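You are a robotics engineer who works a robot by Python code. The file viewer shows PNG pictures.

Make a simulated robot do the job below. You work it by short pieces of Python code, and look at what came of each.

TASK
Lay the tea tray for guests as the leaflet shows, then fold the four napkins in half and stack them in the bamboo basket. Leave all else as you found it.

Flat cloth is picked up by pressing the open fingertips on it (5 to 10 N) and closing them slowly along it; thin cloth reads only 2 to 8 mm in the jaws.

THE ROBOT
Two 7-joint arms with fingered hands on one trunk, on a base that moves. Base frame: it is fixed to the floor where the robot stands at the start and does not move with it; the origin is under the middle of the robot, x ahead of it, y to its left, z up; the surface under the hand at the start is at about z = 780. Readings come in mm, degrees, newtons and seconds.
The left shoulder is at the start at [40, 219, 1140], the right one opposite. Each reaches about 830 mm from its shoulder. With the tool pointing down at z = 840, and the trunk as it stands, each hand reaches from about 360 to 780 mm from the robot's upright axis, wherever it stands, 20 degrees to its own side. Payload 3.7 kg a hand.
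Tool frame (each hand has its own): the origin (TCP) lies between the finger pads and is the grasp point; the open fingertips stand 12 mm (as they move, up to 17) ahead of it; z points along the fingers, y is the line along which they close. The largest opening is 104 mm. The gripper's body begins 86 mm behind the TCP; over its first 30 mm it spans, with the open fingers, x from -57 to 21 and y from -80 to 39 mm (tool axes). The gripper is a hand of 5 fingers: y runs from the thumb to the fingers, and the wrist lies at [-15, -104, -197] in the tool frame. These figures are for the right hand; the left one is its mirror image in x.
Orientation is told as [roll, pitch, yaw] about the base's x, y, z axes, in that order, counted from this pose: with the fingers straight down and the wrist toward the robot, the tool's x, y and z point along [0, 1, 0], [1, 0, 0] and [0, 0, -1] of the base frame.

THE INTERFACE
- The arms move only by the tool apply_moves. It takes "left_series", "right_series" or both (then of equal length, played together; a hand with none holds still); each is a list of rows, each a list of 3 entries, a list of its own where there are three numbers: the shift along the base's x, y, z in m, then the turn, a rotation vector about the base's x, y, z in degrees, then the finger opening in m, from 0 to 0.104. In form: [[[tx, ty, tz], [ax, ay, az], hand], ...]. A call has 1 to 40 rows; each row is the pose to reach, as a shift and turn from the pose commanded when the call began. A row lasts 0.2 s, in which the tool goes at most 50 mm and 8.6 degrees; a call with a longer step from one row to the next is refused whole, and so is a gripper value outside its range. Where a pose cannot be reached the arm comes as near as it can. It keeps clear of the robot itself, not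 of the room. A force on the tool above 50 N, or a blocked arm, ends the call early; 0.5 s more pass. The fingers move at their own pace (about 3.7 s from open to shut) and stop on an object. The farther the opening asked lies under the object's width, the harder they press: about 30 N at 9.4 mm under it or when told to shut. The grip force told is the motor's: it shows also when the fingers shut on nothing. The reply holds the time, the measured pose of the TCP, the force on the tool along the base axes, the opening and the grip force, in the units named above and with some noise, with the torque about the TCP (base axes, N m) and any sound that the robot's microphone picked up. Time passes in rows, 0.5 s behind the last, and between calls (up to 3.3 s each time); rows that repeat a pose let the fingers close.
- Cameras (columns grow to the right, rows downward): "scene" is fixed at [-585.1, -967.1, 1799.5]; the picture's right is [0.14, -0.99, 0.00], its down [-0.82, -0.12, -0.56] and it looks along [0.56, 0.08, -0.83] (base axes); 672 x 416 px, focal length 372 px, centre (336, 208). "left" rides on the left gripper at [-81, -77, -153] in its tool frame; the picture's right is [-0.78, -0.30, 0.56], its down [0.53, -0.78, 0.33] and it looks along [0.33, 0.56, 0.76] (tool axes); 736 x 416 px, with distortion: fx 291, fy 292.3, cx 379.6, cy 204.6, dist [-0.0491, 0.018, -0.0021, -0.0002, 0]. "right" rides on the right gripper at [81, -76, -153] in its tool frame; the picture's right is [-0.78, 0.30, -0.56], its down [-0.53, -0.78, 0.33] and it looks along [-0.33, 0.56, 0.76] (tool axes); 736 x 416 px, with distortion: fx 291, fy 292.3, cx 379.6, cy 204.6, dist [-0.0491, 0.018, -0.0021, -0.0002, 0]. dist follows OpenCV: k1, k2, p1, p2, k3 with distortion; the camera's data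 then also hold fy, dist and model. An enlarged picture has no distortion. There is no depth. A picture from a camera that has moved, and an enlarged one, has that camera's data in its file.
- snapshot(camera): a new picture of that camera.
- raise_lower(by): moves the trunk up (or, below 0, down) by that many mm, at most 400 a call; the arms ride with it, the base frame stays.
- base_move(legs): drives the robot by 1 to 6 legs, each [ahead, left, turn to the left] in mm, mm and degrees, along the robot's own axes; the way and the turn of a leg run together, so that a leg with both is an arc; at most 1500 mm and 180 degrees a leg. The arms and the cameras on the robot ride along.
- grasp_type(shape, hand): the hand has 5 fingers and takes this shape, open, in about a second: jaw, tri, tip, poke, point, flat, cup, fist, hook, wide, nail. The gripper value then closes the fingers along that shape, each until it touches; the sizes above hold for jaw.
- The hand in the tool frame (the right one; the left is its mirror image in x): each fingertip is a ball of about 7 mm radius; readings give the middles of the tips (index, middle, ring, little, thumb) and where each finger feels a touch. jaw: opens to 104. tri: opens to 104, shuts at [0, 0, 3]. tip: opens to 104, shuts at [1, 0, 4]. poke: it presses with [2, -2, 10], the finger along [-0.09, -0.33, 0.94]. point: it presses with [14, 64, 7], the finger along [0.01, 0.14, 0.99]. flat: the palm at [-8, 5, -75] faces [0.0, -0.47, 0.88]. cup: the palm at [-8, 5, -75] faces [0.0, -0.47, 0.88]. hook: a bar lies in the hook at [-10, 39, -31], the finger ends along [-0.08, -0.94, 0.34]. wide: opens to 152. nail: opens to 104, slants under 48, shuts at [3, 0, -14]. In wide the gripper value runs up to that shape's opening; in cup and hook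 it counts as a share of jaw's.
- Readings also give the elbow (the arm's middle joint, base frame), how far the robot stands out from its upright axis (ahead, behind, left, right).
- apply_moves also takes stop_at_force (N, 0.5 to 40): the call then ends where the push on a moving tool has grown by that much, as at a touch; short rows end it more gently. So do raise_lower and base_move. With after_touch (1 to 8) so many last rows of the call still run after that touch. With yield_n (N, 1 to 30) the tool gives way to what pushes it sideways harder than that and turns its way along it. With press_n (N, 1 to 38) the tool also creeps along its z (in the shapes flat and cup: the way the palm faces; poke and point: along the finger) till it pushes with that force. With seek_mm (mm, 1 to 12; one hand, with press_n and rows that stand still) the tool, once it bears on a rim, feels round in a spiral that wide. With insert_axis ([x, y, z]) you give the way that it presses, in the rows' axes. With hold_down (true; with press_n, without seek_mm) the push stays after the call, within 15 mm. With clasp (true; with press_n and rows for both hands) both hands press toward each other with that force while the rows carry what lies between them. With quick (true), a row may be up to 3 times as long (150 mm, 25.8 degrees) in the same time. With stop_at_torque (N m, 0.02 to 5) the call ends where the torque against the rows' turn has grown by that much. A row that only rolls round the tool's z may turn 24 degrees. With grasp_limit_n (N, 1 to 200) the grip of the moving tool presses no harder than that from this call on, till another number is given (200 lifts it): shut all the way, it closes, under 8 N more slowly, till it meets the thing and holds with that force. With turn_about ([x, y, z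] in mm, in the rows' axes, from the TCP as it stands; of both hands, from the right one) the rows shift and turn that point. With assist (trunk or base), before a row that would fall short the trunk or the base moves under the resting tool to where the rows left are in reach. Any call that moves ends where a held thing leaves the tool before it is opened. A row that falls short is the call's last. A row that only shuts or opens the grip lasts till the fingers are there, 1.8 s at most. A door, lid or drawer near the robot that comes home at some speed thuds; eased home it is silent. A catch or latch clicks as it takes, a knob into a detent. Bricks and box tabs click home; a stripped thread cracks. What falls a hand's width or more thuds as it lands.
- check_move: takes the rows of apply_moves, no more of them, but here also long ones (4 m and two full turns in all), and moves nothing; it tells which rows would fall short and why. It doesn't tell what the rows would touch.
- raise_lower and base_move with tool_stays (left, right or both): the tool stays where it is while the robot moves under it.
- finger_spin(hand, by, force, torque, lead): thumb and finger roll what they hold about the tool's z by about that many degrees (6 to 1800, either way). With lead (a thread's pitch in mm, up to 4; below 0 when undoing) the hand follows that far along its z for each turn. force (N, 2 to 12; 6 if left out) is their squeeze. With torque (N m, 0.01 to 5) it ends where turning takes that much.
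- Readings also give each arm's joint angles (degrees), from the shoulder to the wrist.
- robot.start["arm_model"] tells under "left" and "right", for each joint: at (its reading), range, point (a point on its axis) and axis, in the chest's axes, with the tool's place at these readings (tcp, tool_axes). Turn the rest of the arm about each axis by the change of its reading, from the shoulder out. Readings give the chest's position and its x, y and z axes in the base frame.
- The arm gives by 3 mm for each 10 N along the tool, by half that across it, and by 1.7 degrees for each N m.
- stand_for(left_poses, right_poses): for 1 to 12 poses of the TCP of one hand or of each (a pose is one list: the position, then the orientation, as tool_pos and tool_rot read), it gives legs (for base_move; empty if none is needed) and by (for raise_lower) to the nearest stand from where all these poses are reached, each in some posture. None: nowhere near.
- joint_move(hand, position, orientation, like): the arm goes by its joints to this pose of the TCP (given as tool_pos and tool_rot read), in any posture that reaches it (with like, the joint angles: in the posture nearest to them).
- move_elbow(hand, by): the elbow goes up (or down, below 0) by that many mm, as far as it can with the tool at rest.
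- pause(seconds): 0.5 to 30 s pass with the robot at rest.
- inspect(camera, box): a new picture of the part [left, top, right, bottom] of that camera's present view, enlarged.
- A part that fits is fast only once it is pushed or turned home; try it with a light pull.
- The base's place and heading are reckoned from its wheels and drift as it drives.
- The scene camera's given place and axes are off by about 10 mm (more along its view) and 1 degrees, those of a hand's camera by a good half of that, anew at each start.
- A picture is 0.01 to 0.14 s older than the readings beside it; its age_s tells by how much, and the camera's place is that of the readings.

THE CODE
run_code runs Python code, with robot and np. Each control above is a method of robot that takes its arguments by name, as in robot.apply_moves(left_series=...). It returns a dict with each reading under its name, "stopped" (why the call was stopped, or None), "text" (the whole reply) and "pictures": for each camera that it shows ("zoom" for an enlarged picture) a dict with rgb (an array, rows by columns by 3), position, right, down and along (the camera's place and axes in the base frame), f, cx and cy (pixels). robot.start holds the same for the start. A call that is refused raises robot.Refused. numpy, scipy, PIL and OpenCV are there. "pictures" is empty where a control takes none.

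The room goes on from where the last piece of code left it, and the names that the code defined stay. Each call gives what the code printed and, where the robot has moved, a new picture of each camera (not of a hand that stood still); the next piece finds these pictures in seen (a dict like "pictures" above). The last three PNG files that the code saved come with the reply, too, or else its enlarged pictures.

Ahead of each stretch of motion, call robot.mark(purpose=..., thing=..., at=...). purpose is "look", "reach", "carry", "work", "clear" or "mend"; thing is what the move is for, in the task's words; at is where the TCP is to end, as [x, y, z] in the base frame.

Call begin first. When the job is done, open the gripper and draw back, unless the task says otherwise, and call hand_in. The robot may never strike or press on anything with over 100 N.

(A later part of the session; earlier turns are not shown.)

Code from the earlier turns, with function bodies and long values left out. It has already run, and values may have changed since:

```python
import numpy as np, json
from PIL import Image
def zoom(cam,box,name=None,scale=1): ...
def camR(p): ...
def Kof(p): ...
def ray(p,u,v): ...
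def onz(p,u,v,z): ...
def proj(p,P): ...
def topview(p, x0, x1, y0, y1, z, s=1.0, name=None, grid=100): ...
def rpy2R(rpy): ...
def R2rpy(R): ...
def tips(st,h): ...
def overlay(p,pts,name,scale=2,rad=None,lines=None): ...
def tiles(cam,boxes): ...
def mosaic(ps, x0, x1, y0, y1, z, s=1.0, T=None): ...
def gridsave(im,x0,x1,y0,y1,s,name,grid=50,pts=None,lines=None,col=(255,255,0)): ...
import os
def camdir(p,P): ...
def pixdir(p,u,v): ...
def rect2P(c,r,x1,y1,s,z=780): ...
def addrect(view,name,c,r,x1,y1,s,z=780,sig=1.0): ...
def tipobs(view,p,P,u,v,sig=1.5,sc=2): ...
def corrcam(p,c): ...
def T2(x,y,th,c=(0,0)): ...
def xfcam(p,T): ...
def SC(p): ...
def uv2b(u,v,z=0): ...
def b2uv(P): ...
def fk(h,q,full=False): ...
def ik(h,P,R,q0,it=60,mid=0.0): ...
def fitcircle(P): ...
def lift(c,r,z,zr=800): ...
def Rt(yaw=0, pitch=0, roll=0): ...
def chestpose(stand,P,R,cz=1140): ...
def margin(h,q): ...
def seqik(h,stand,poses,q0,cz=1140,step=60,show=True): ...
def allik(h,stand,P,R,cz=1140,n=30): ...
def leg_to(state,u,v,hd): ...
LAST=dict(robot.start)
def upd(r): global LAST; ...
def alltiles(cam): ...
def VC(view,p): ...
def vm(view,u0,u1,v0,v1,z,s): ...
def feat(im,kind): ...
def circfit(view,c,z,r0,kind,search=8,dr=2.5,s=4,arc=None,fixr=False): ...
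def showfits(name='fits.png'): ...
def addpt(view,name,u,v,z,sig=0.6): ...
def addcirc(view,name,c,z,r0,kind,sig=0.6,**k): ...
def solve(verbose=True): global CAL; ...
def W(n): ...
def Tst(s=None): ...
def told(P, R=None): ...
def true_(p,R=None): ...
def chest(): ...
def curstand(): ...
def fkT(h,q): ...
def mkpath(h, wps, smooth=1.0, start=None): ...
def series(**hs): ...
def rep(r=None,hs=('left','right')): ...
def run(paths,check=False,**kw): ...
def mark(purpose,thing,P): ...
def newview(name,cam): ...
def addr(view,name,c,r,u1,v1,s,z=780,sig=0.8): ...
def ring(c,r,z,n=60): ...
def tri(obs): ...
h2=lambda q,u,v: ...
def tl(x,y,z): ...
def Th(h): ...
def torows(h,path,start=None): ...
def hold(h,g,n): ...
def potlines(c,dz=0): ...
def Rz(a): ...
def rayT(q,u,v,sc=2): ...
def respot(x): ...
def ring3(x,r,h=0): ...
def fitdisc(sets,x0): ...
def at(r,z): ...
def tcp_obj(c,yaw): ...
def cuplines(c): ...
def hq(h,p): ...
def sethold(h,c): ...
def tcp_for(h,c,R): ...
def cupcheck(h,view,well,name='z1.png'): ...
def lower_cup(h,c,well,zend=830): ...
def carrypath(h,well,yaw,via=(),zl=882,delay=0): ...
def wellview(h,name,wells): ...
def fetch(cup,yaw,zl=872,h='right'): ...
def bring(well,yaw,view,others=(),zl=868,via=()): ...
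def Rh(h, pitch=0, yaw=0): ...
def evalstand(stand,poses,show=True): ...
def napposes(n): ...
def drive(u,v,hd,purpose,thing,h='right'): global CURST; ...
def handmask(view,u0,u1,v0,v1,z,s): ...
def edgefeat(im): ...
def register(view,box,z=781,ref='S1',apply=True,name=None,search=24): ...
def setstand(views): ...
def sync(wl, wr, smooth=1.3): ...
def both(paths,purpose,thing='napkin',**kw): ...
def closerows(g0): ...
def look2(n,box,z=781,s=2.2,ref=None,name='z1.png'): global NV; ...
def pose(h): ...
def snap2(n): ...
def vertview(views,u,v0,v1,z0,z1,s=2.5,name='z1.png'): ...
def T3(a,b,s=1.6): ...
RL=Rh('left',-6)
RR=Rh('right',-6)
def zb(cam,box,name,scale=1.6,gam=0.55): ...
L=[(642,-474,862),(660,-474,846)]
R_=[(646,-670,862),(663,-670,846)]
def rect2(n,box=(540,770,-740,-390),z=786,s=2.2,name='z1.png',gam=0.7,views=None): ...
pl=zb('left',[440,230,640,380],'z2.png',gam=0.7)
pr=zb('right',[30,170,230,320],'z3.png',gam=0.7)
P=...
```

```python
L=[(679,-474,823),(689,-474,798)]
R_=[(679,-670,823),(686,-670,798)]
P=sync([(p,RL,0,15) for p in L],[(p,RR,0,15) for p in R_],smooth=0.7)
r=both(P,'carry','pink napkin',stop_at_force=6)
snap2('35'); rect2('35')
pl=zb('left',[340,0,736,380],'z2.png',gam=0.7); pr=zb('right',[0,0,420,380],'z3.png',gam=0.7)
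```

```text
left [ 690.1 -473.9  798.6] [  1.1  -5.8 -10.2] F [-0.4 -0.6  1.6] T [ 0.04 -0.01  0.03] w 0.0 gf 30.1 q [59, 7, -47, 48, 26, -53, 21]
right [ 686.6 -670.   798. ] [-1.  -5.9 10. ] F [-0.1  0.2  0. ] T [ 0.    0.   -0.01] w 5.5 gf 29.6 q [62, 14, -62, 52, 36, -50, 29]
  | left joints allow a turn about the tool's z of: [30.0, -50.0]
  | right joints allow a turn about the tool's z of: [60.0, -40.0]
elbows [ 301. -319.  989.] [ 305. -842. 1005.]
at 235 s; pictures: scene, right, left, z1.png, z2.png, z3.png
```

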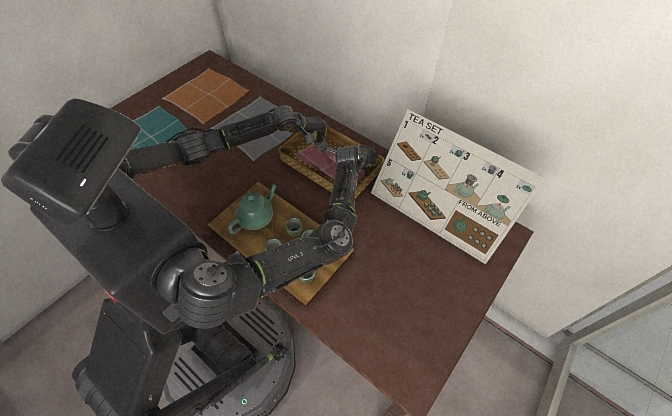

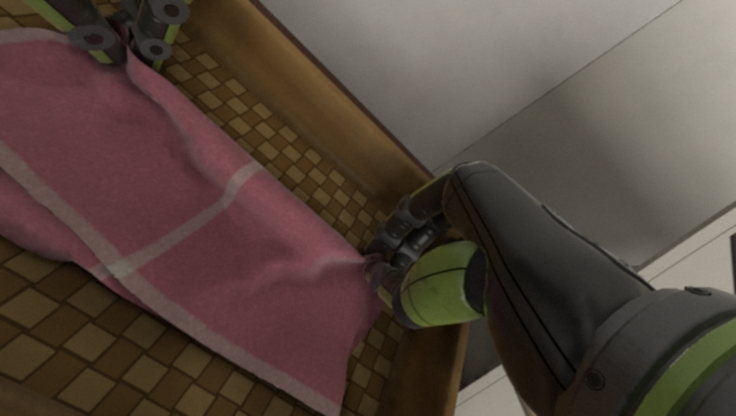

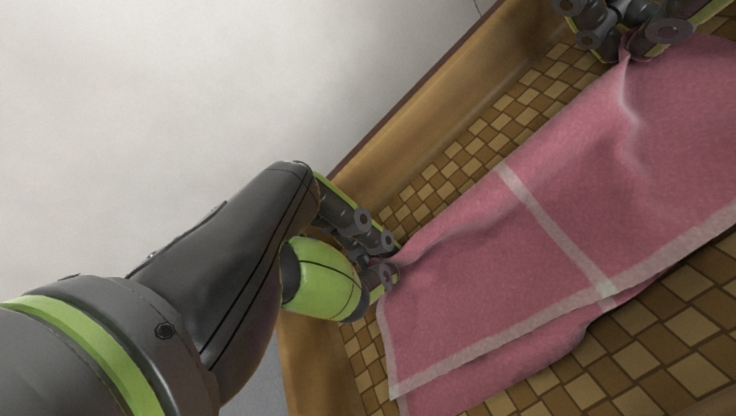

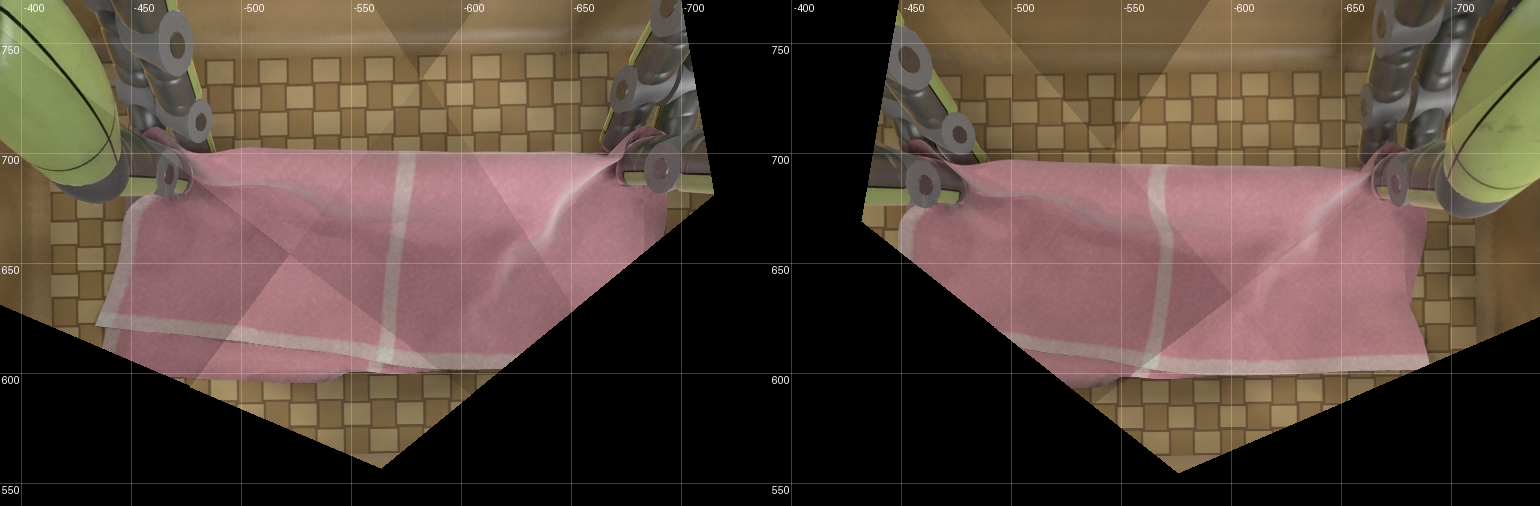

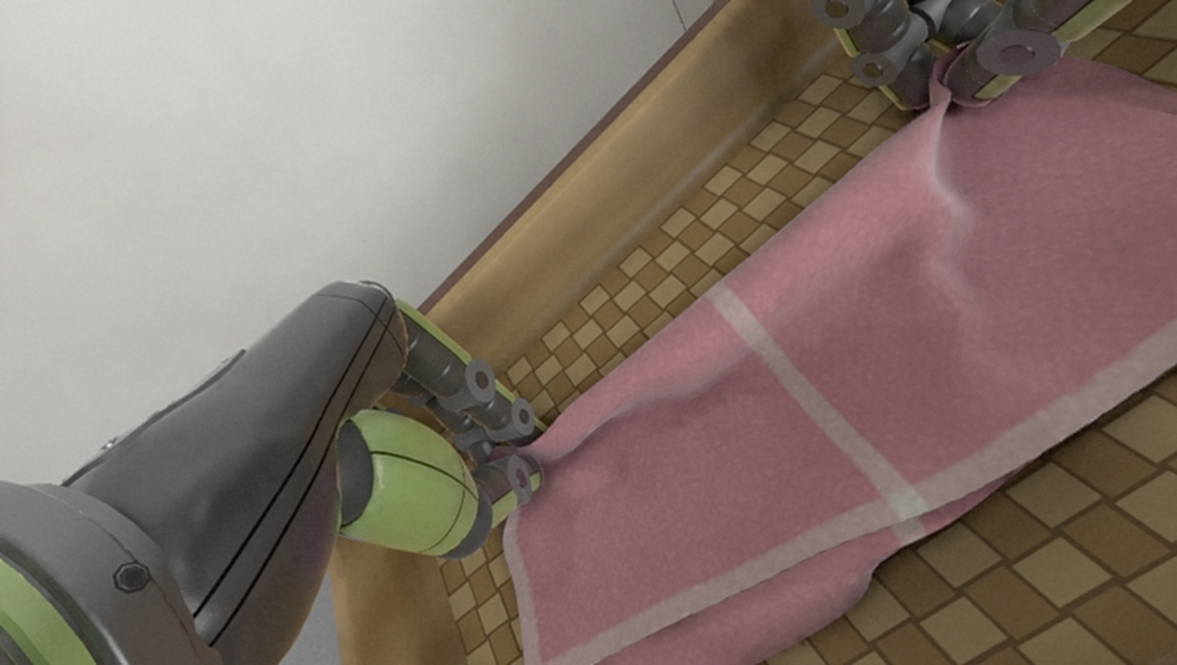

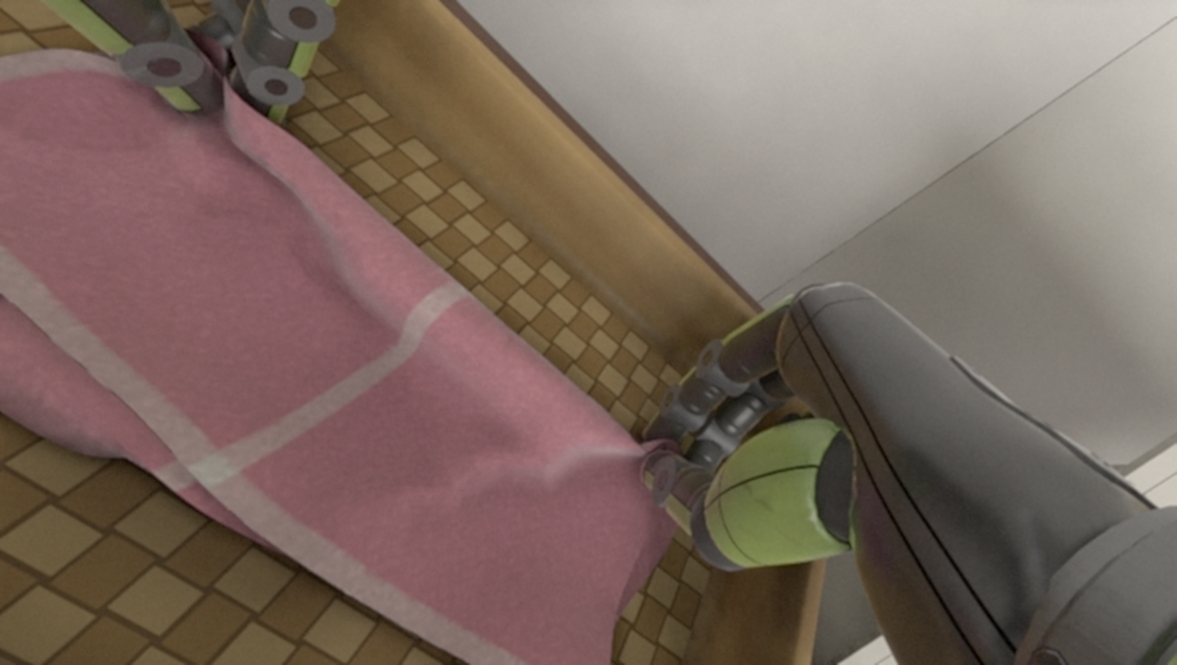

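```python
wl=[((695,-474,802),RL,20,15,3),((704,-474,818),RL,20,12),((695,-472,850),RL,20,25),((650,-466,905),Rh('left',-2),70,40)]
wr=[((692,-670,802),RR,20,15,3),((702,-670,818),RR,20,12),((693,-668,850),RR,20,25),((645,-664,905),Rh('right',-2),70,40)]
P=sync(wl,wr,smooth=0.7); print(len(P['left']))
r=both(P,'clear','pink napkin')
snap2('36'); rect2('36')
pl=zb('left',[340,60,736,380],'z2.png',gam=0.7); pr=zb('right',[0,60,420,380],'z3.png',gam=0.7)
```

```text
10
left [ 649.6 -465.4  903.5] [ 0.5 -1.8 -9.9] F [ 0.2 -0.2 -0.6] T [ 0.02 -0.02  0.  ] w 72.1 gf 0.0 q [63, 14, -45, 69, 32, -76, 25]
right [ 645.  -664.9  904.6] [-0.5 -1.9  9.8] F [ 0.2 -0.1 -0.1] T [0.02 0.06 0.  ] w 70.2 gf 0.0 q [69, 21, -60, 72, 42, -71, 34]
  | left joints allow a turn about the tool's z of: [60.0, -80.0]
  | right joints allow a turn about the tool's z of: [80.0, -70.0]
elbows [ 306. -281. 1014.] [ 311. -878. 1042.]
at 238 s; pictures: scene, right, left, z1.png, z2.png, z3.png
```

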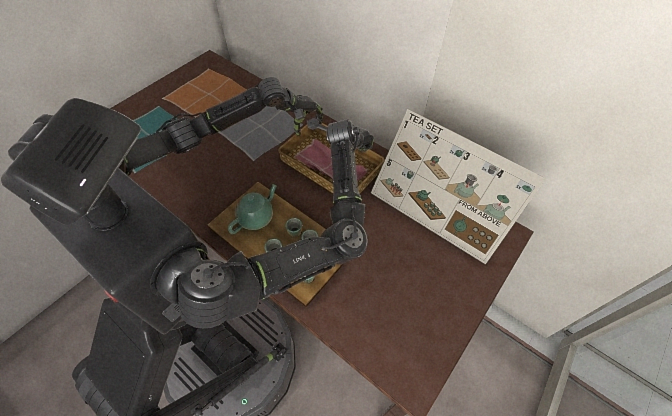

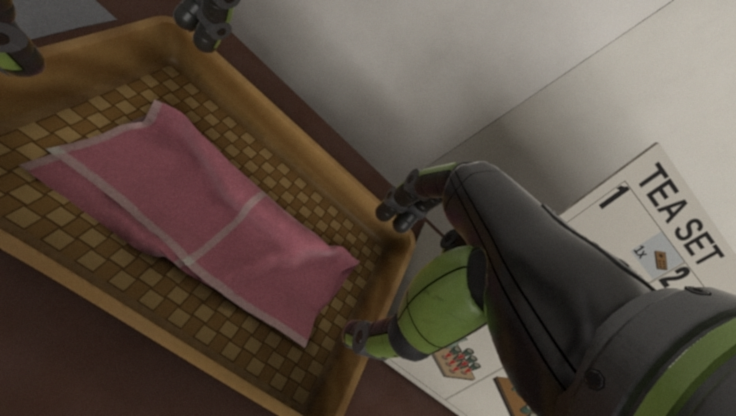

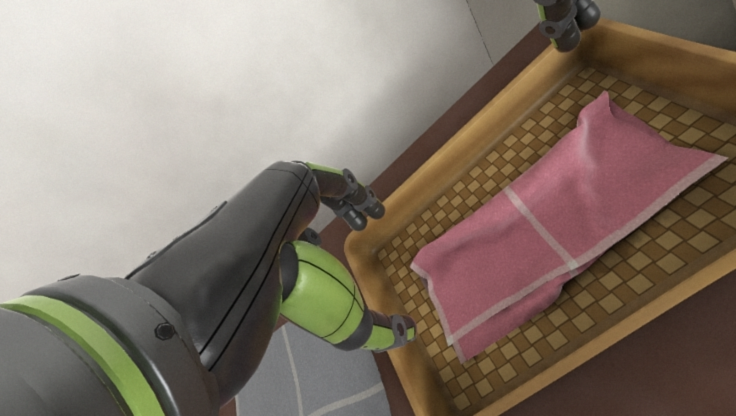

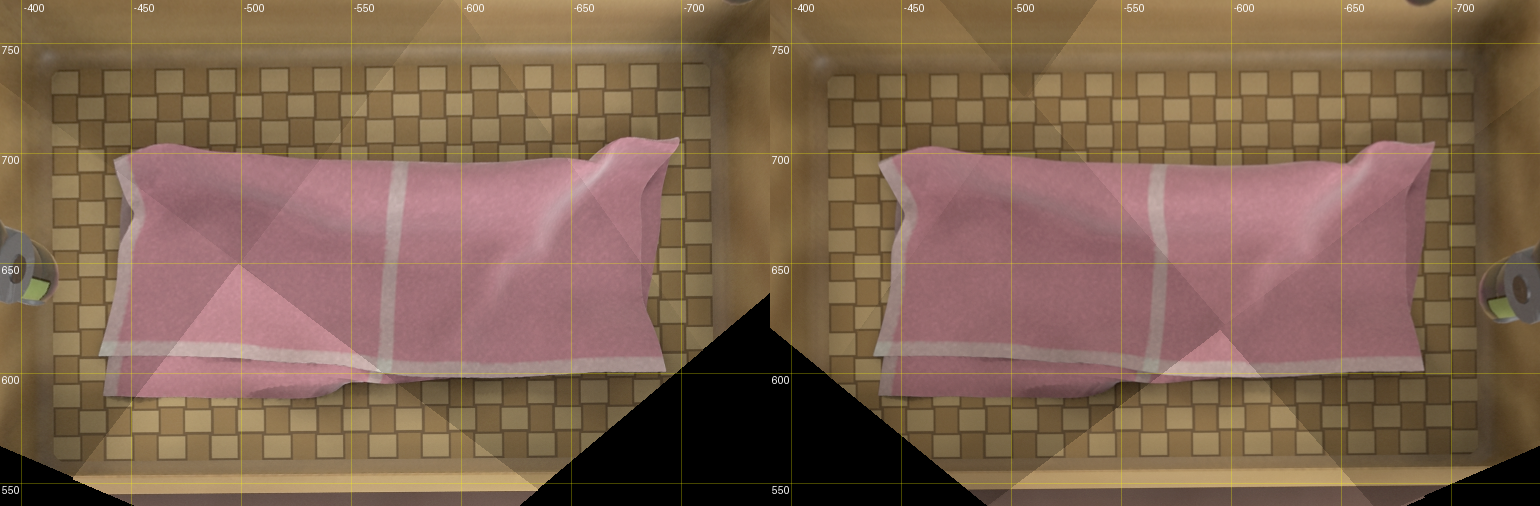

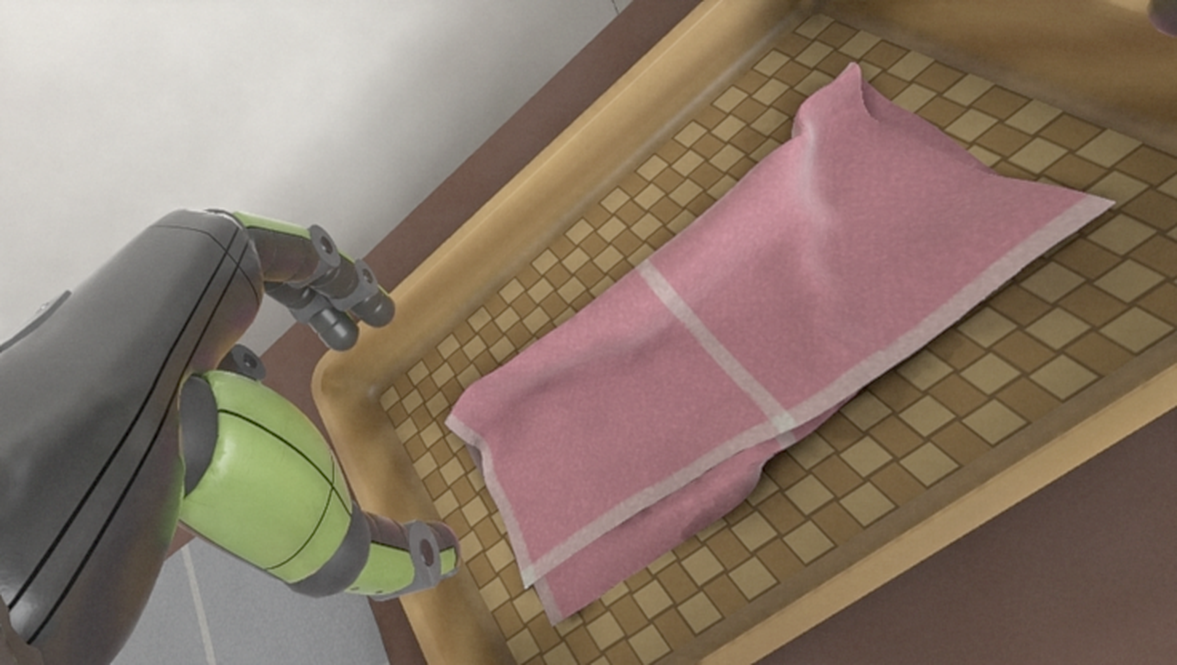

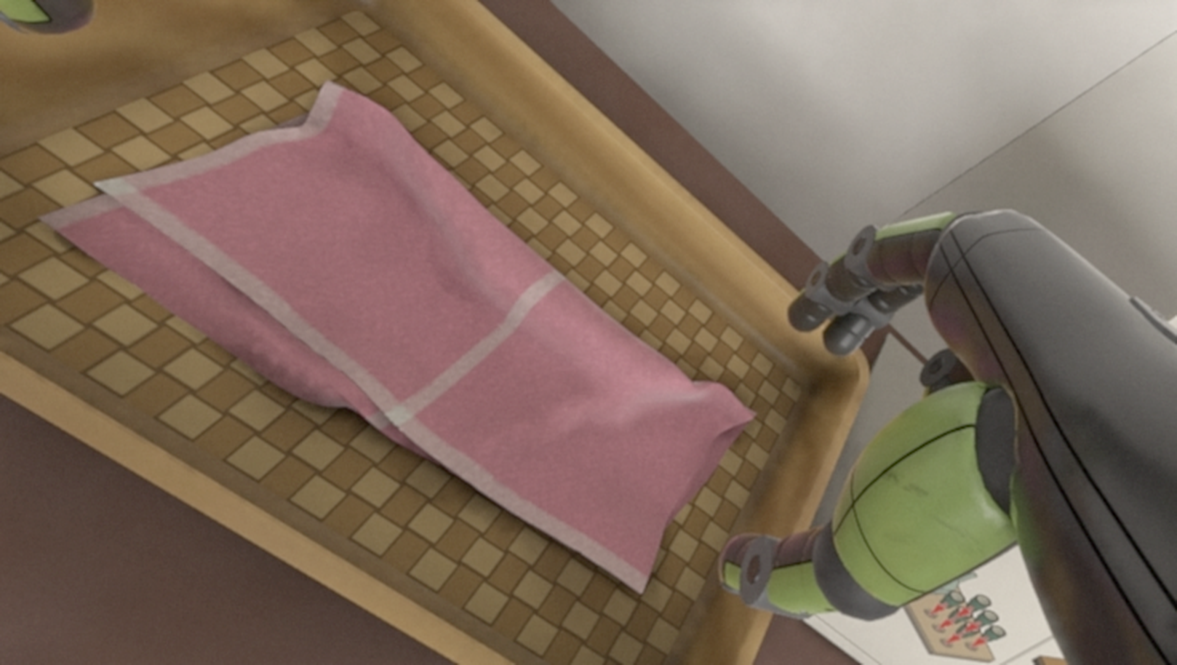

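```python
ql=VC('L36',pl); qr=VC('R36',pr)
print(ql['position'],qr['position'])
for n,a,b in [('mid crest',(643,263),(555,275)),('mid edge',(790,430),(395,425)),('R crest end',(853,63),(756,416)),('L crest end',(445,421),(326,82)),('near-left',(526,587),(95,184)),('far-left',(556,626),(40,217)),('near-right',(1115,203),(642,594)),('kink',(763,463),(345,408))]:
    print(n,np.round(T3(a,b),0))
zb('left',[560,70,700,170],'z1.png',gam=0.7); zb('right',[130,80,260,180],'z2.png',gam=0.7); zb('scene',[285,125,375,190],'z3.png',gam=0.7);
```

```text
[ 209.91 -742.23 1067.78] [ 180.34 -788.05 1062.56]
mid crest [ 679. -569.  817.]
mid edge [ 601. -564.  782.]
R crest end [ 692. -684.  810.]
L crest end [ 689. -448.  801.]
near-left [ 611. -432.  776.]
far-left [ 591. -437.  781.]
near-right [ 597. -679.  810.]
kink [ 596. -548.  786.]
at 238 s; pictures: z1.png, z2.png, z3.png
```

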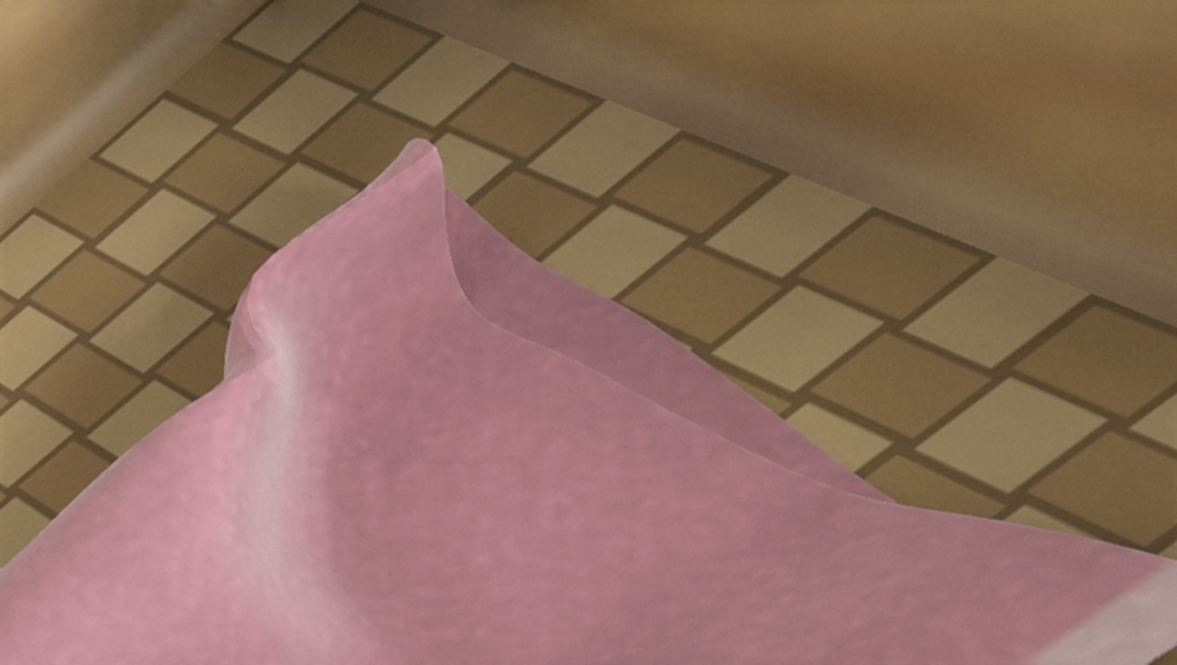

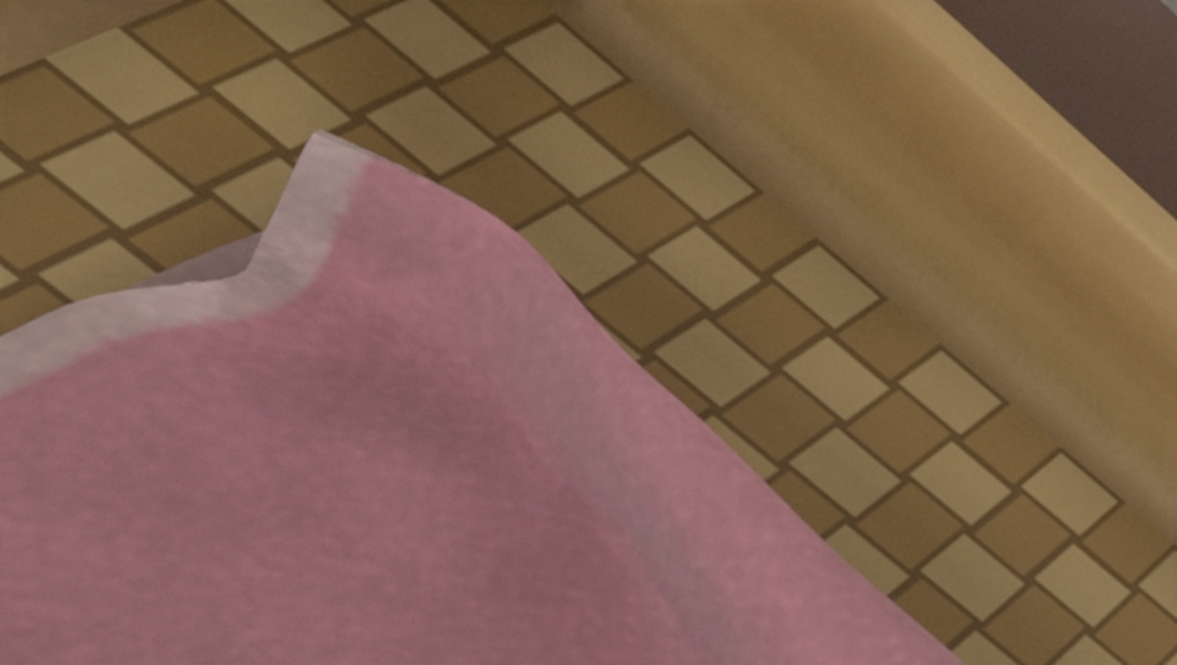

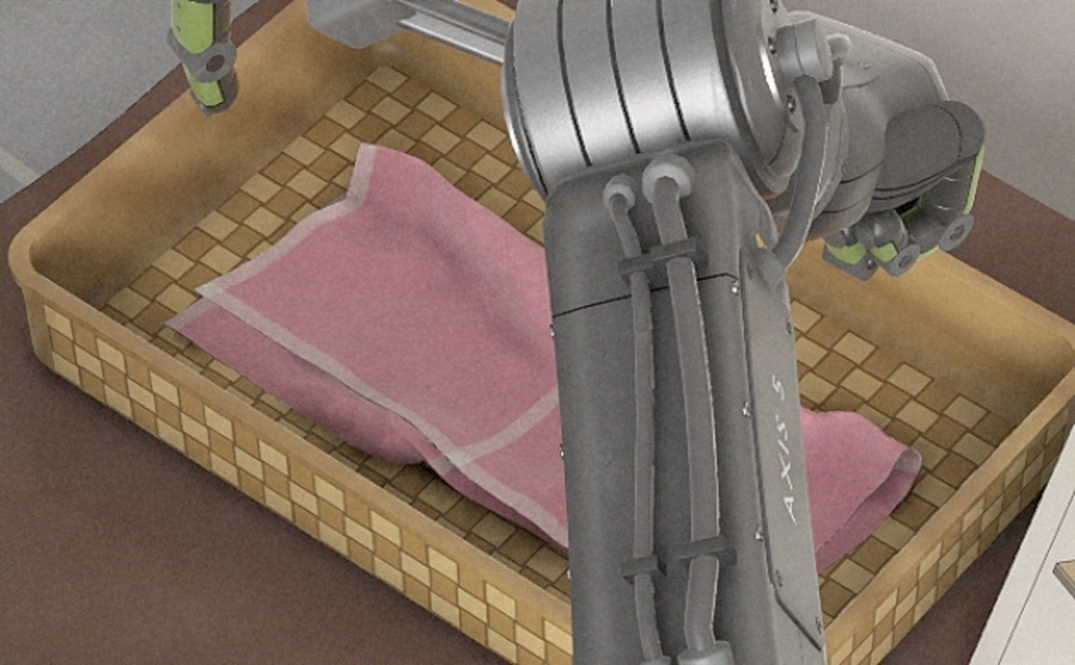

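```python
ps=zb('scene',[285,125,375,190],'z3.png',gam=0.7); qs=SC(ps)
def T4(a,b,c,s=1.6): return tri([(ql,a[0]/s,a[1]/s),(qr,b[0]/s,b[1]/s),(qs,c[0]/s,c[1]/s)])
for n,a,b,c in [('mid edge',(790,430),(395,425),(455,466)),('R crest end',(853,63),(756,416),(918,452)),('L crest end',(445,421),(326,82),(362,143)),('L base',(482,450),(305,122),(350,200)),('near-left',(526,587),(95,184),(195,290)),('far-left',(556,626),(40,217),(164,325)),('kink',(763,463),(345,408),(422,463))]:
    print(n,np.round(T4(a,b,c),0))
zb('scene',[295,155,340,185],'z1.png',gam=0.6); zb('right',[215,265,375,365],'z2.png',gam=0.6); zb('left',[620,100,736,200],'z3.png',gam=0.6);
```

```text
mid edge [ 600. -565.  791.]
R crest end [ 698. -689.  801.]
L crest end [ 689. -448.  802.]
L base [ 673. -453.  789.]
near-left [ 609. -436.  784.]
far-left [ 591. -438.  783.]
kink [ 597. -549.  783.]
at 238 s; pictures: z1.png, z2.png, z3.png
```

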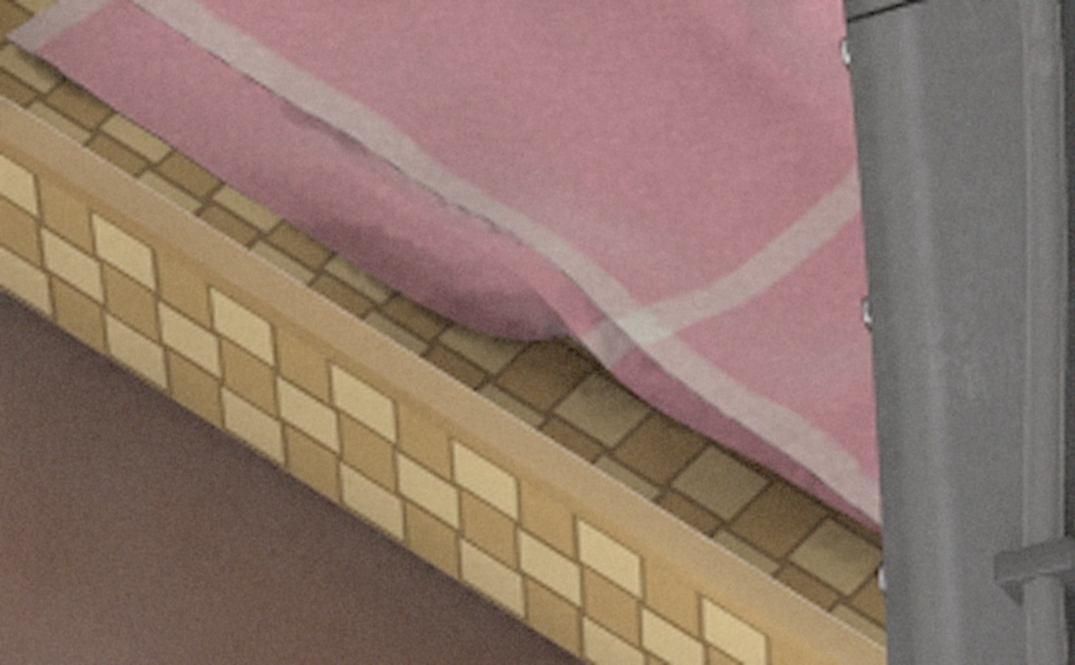

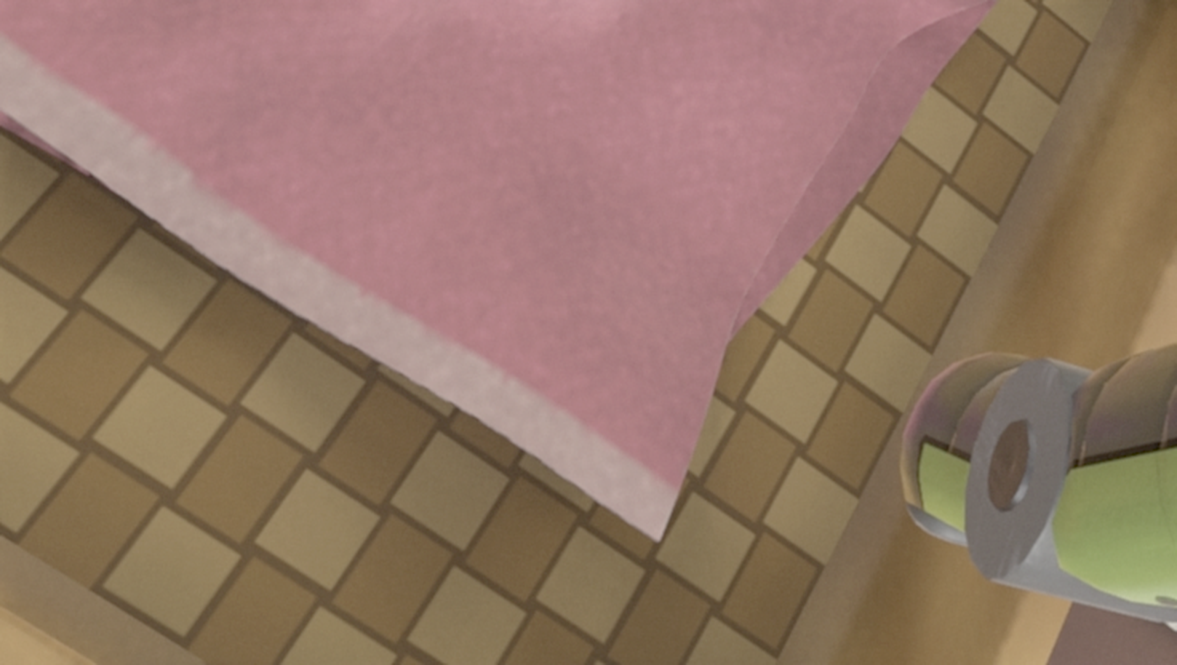

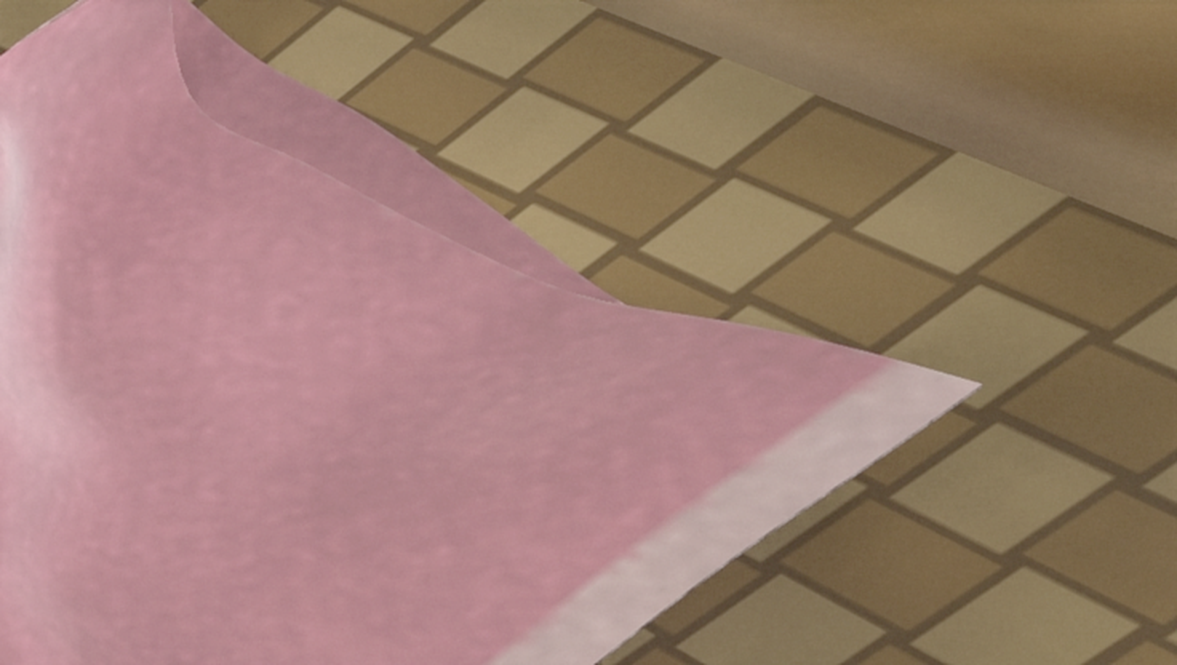

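```python
RL8=Rh('left',-8);RR8=Rh('right',-8)
wl=[((672,-470,860),RL8,34,14,4),((687,-471,826),RL8,34,14),((687,-471,801),RL8,34,12)]
wr=[((674,-666,860),RR8,34,14,4),((692,-667,826),RR8,34,14),((692,-667,800),RR8,34,12)]
P=sync(wl,wr,smooth=0.8); print(len(P['left']))
r=both(P,'mend','pink napkin')
snap2('37')
pl=zb('left',[320,200,520,330],'z1.png',gam=0.7); pr=zb('right',[260,200,460,330],'z2.png',gam=0.7); zb('right',[40,0,240,130],'z3.png',gam=0.7);
```

```text
11
left [ 686.5 -471.3  801.4] [  1.1  -7.9 -10.1] F [ 0.5 -0.3 -0.4] T [0.03 0.01 0.  ] w 33.1 gf 0.1 q [57, 9, -47, 54, 25, -53, 24]
right [ 692.  -665.9  799.9] [-1.5 -7.8 10.5] F [0.  0.1 0.3] T [-0.01  0.05 -0.02] w 34.4 gf 0.2 q [62, 14, -62, 52, 34, -48, 30]
  | left joints allow a turn about the tool's z of: [40.0, -60.0]
  | right joints allow a turn about the tool's z of: [60.0, -40.0]
elbows [ 294. -308.  981.] [ 305. -840. 1004.]
at 241 s; pictures: scene, right, left, z1.png, z2.png, z3.png
```

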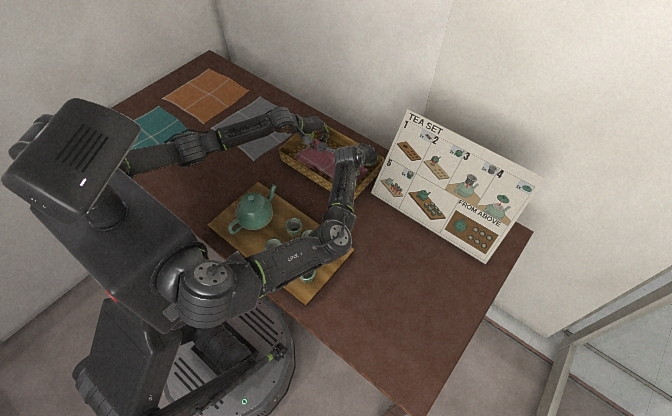

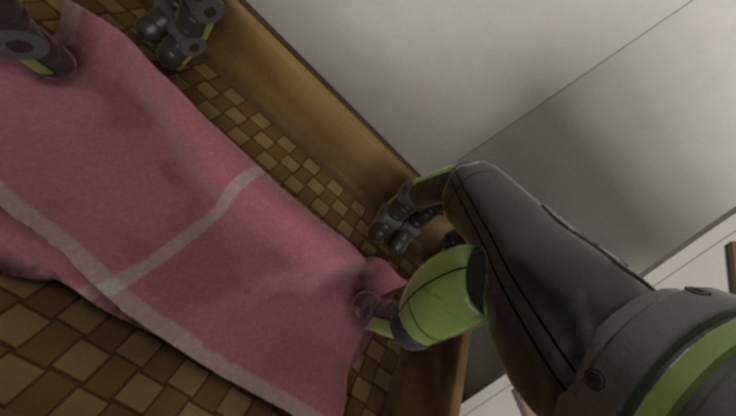

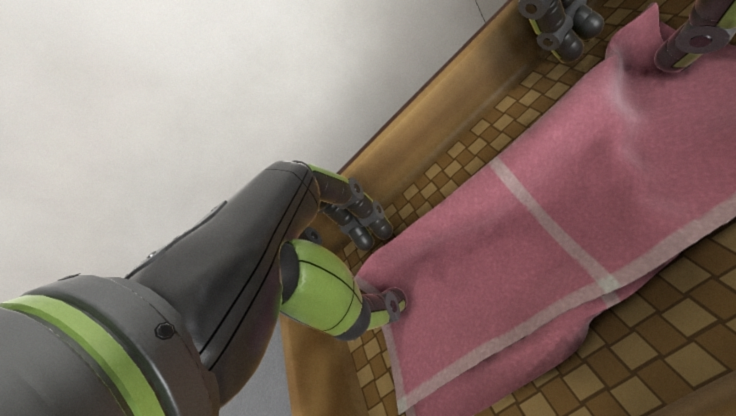

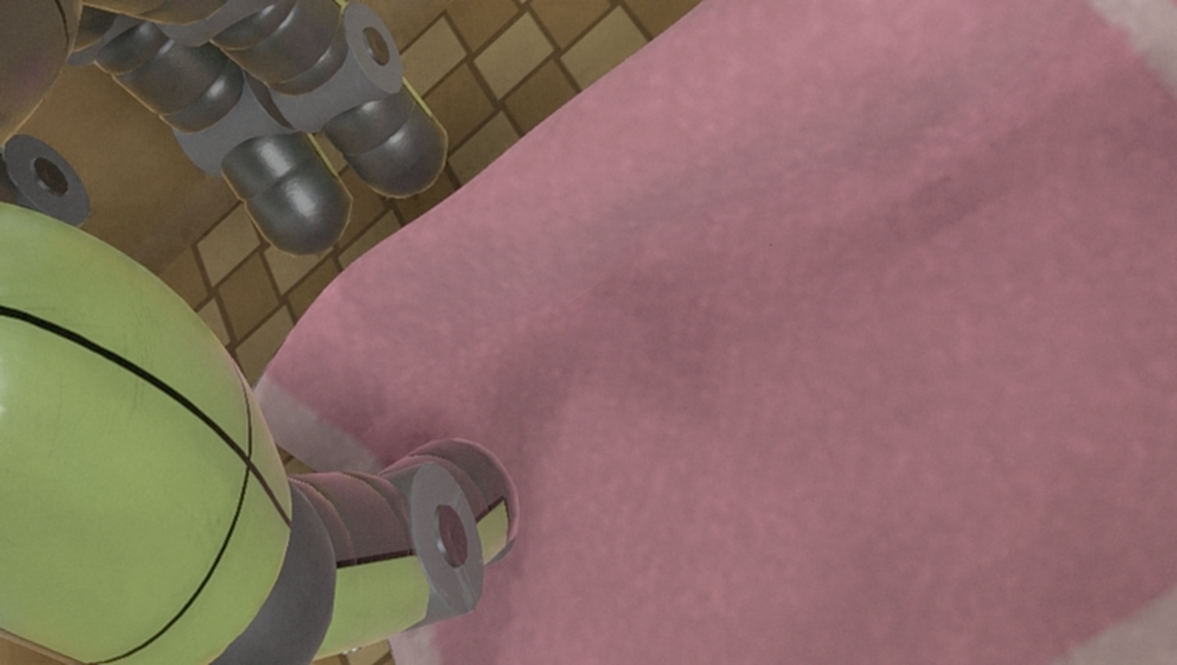

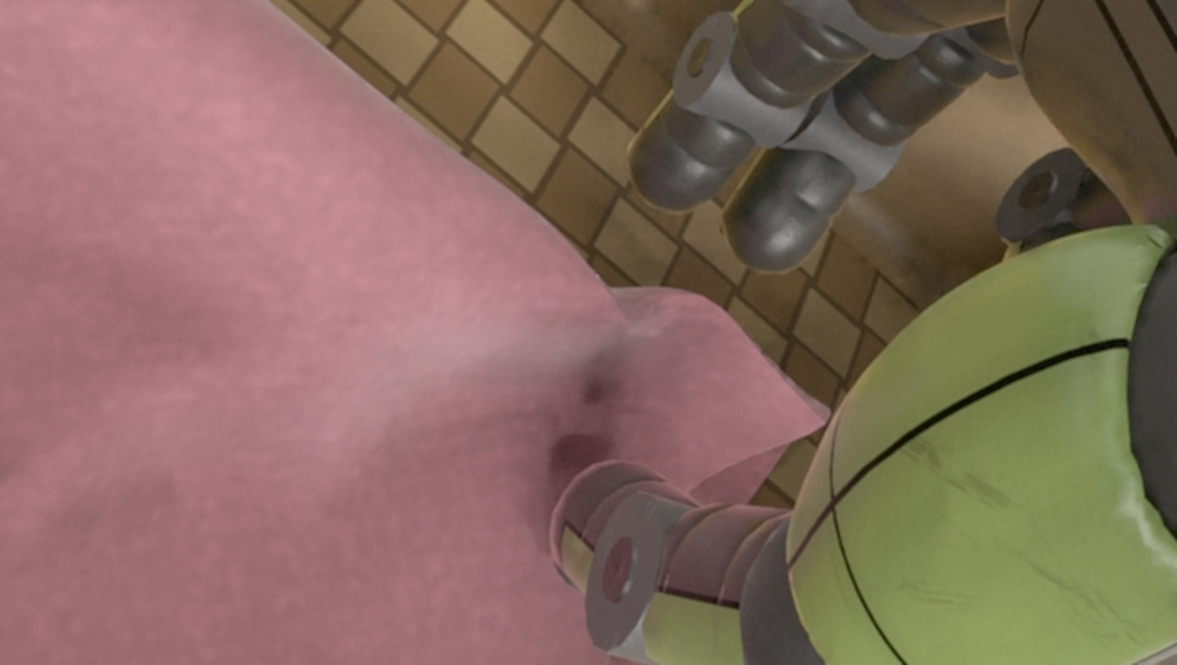

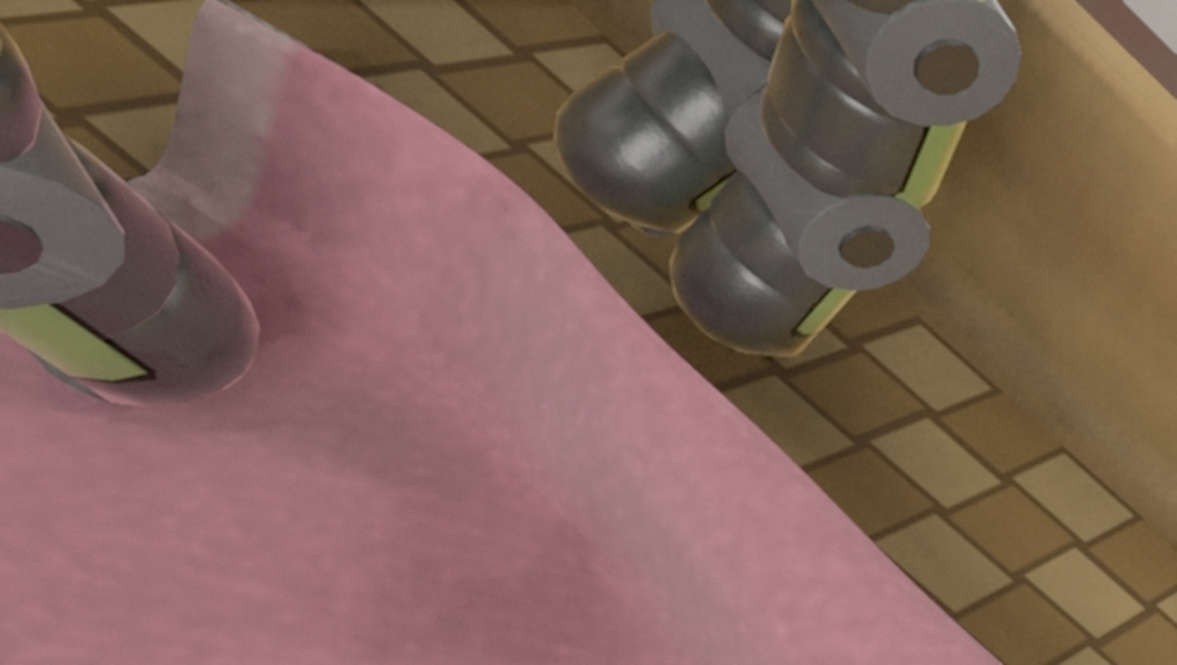

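```python
P=sync([((687,-471,799),Rh('left',-5),0,14,3)],[((692,-667,799.5),Rh('right',-6),0,14,3)],smooth=0)
for h in P: P[h]=P[h]+[P[h][-1]]
r=both(P,'mend','pink napkin',grasp_limit_n=30)
snap2('38')
pl=zb('left',[320,200,520,330],'z1.png',gam=0.7); pr=zb('left',[560,0,736,120],'z2.png',gam=0.7); zb('right',[40,0,240,130],'z3.png',gam=0.7);
```

```text
left [ 687.4 -471.4  799.4] [  0.9  -5.  -10.2] F [ 0.3 -0.7  0.6] T [0.03 0.01 0.01] w 0.0 gf 0.1 q [59, 8, -47, 49, 28, -54, 21]
right [ 691.8 -668.2  799.9] [-1.  -6.3  9.9] F [-0.2 -0.2 -0.1] T [ 0.05 -0.02  0.01] w 0.0 gf 0.0 q [63, 13, -61, 50, 36, -49, 28]
  | left joints allow a turn about the tool's z of: [40.0, -50.0]
  | right joints allow a turn about the tool's z of: [50.0, -30.0]
elbows [ 300. -316.  990.] [ 307. -836. 1007.]
at 244 s; pictures: scene, right, left, z1.png, z2.png, z3.png
```

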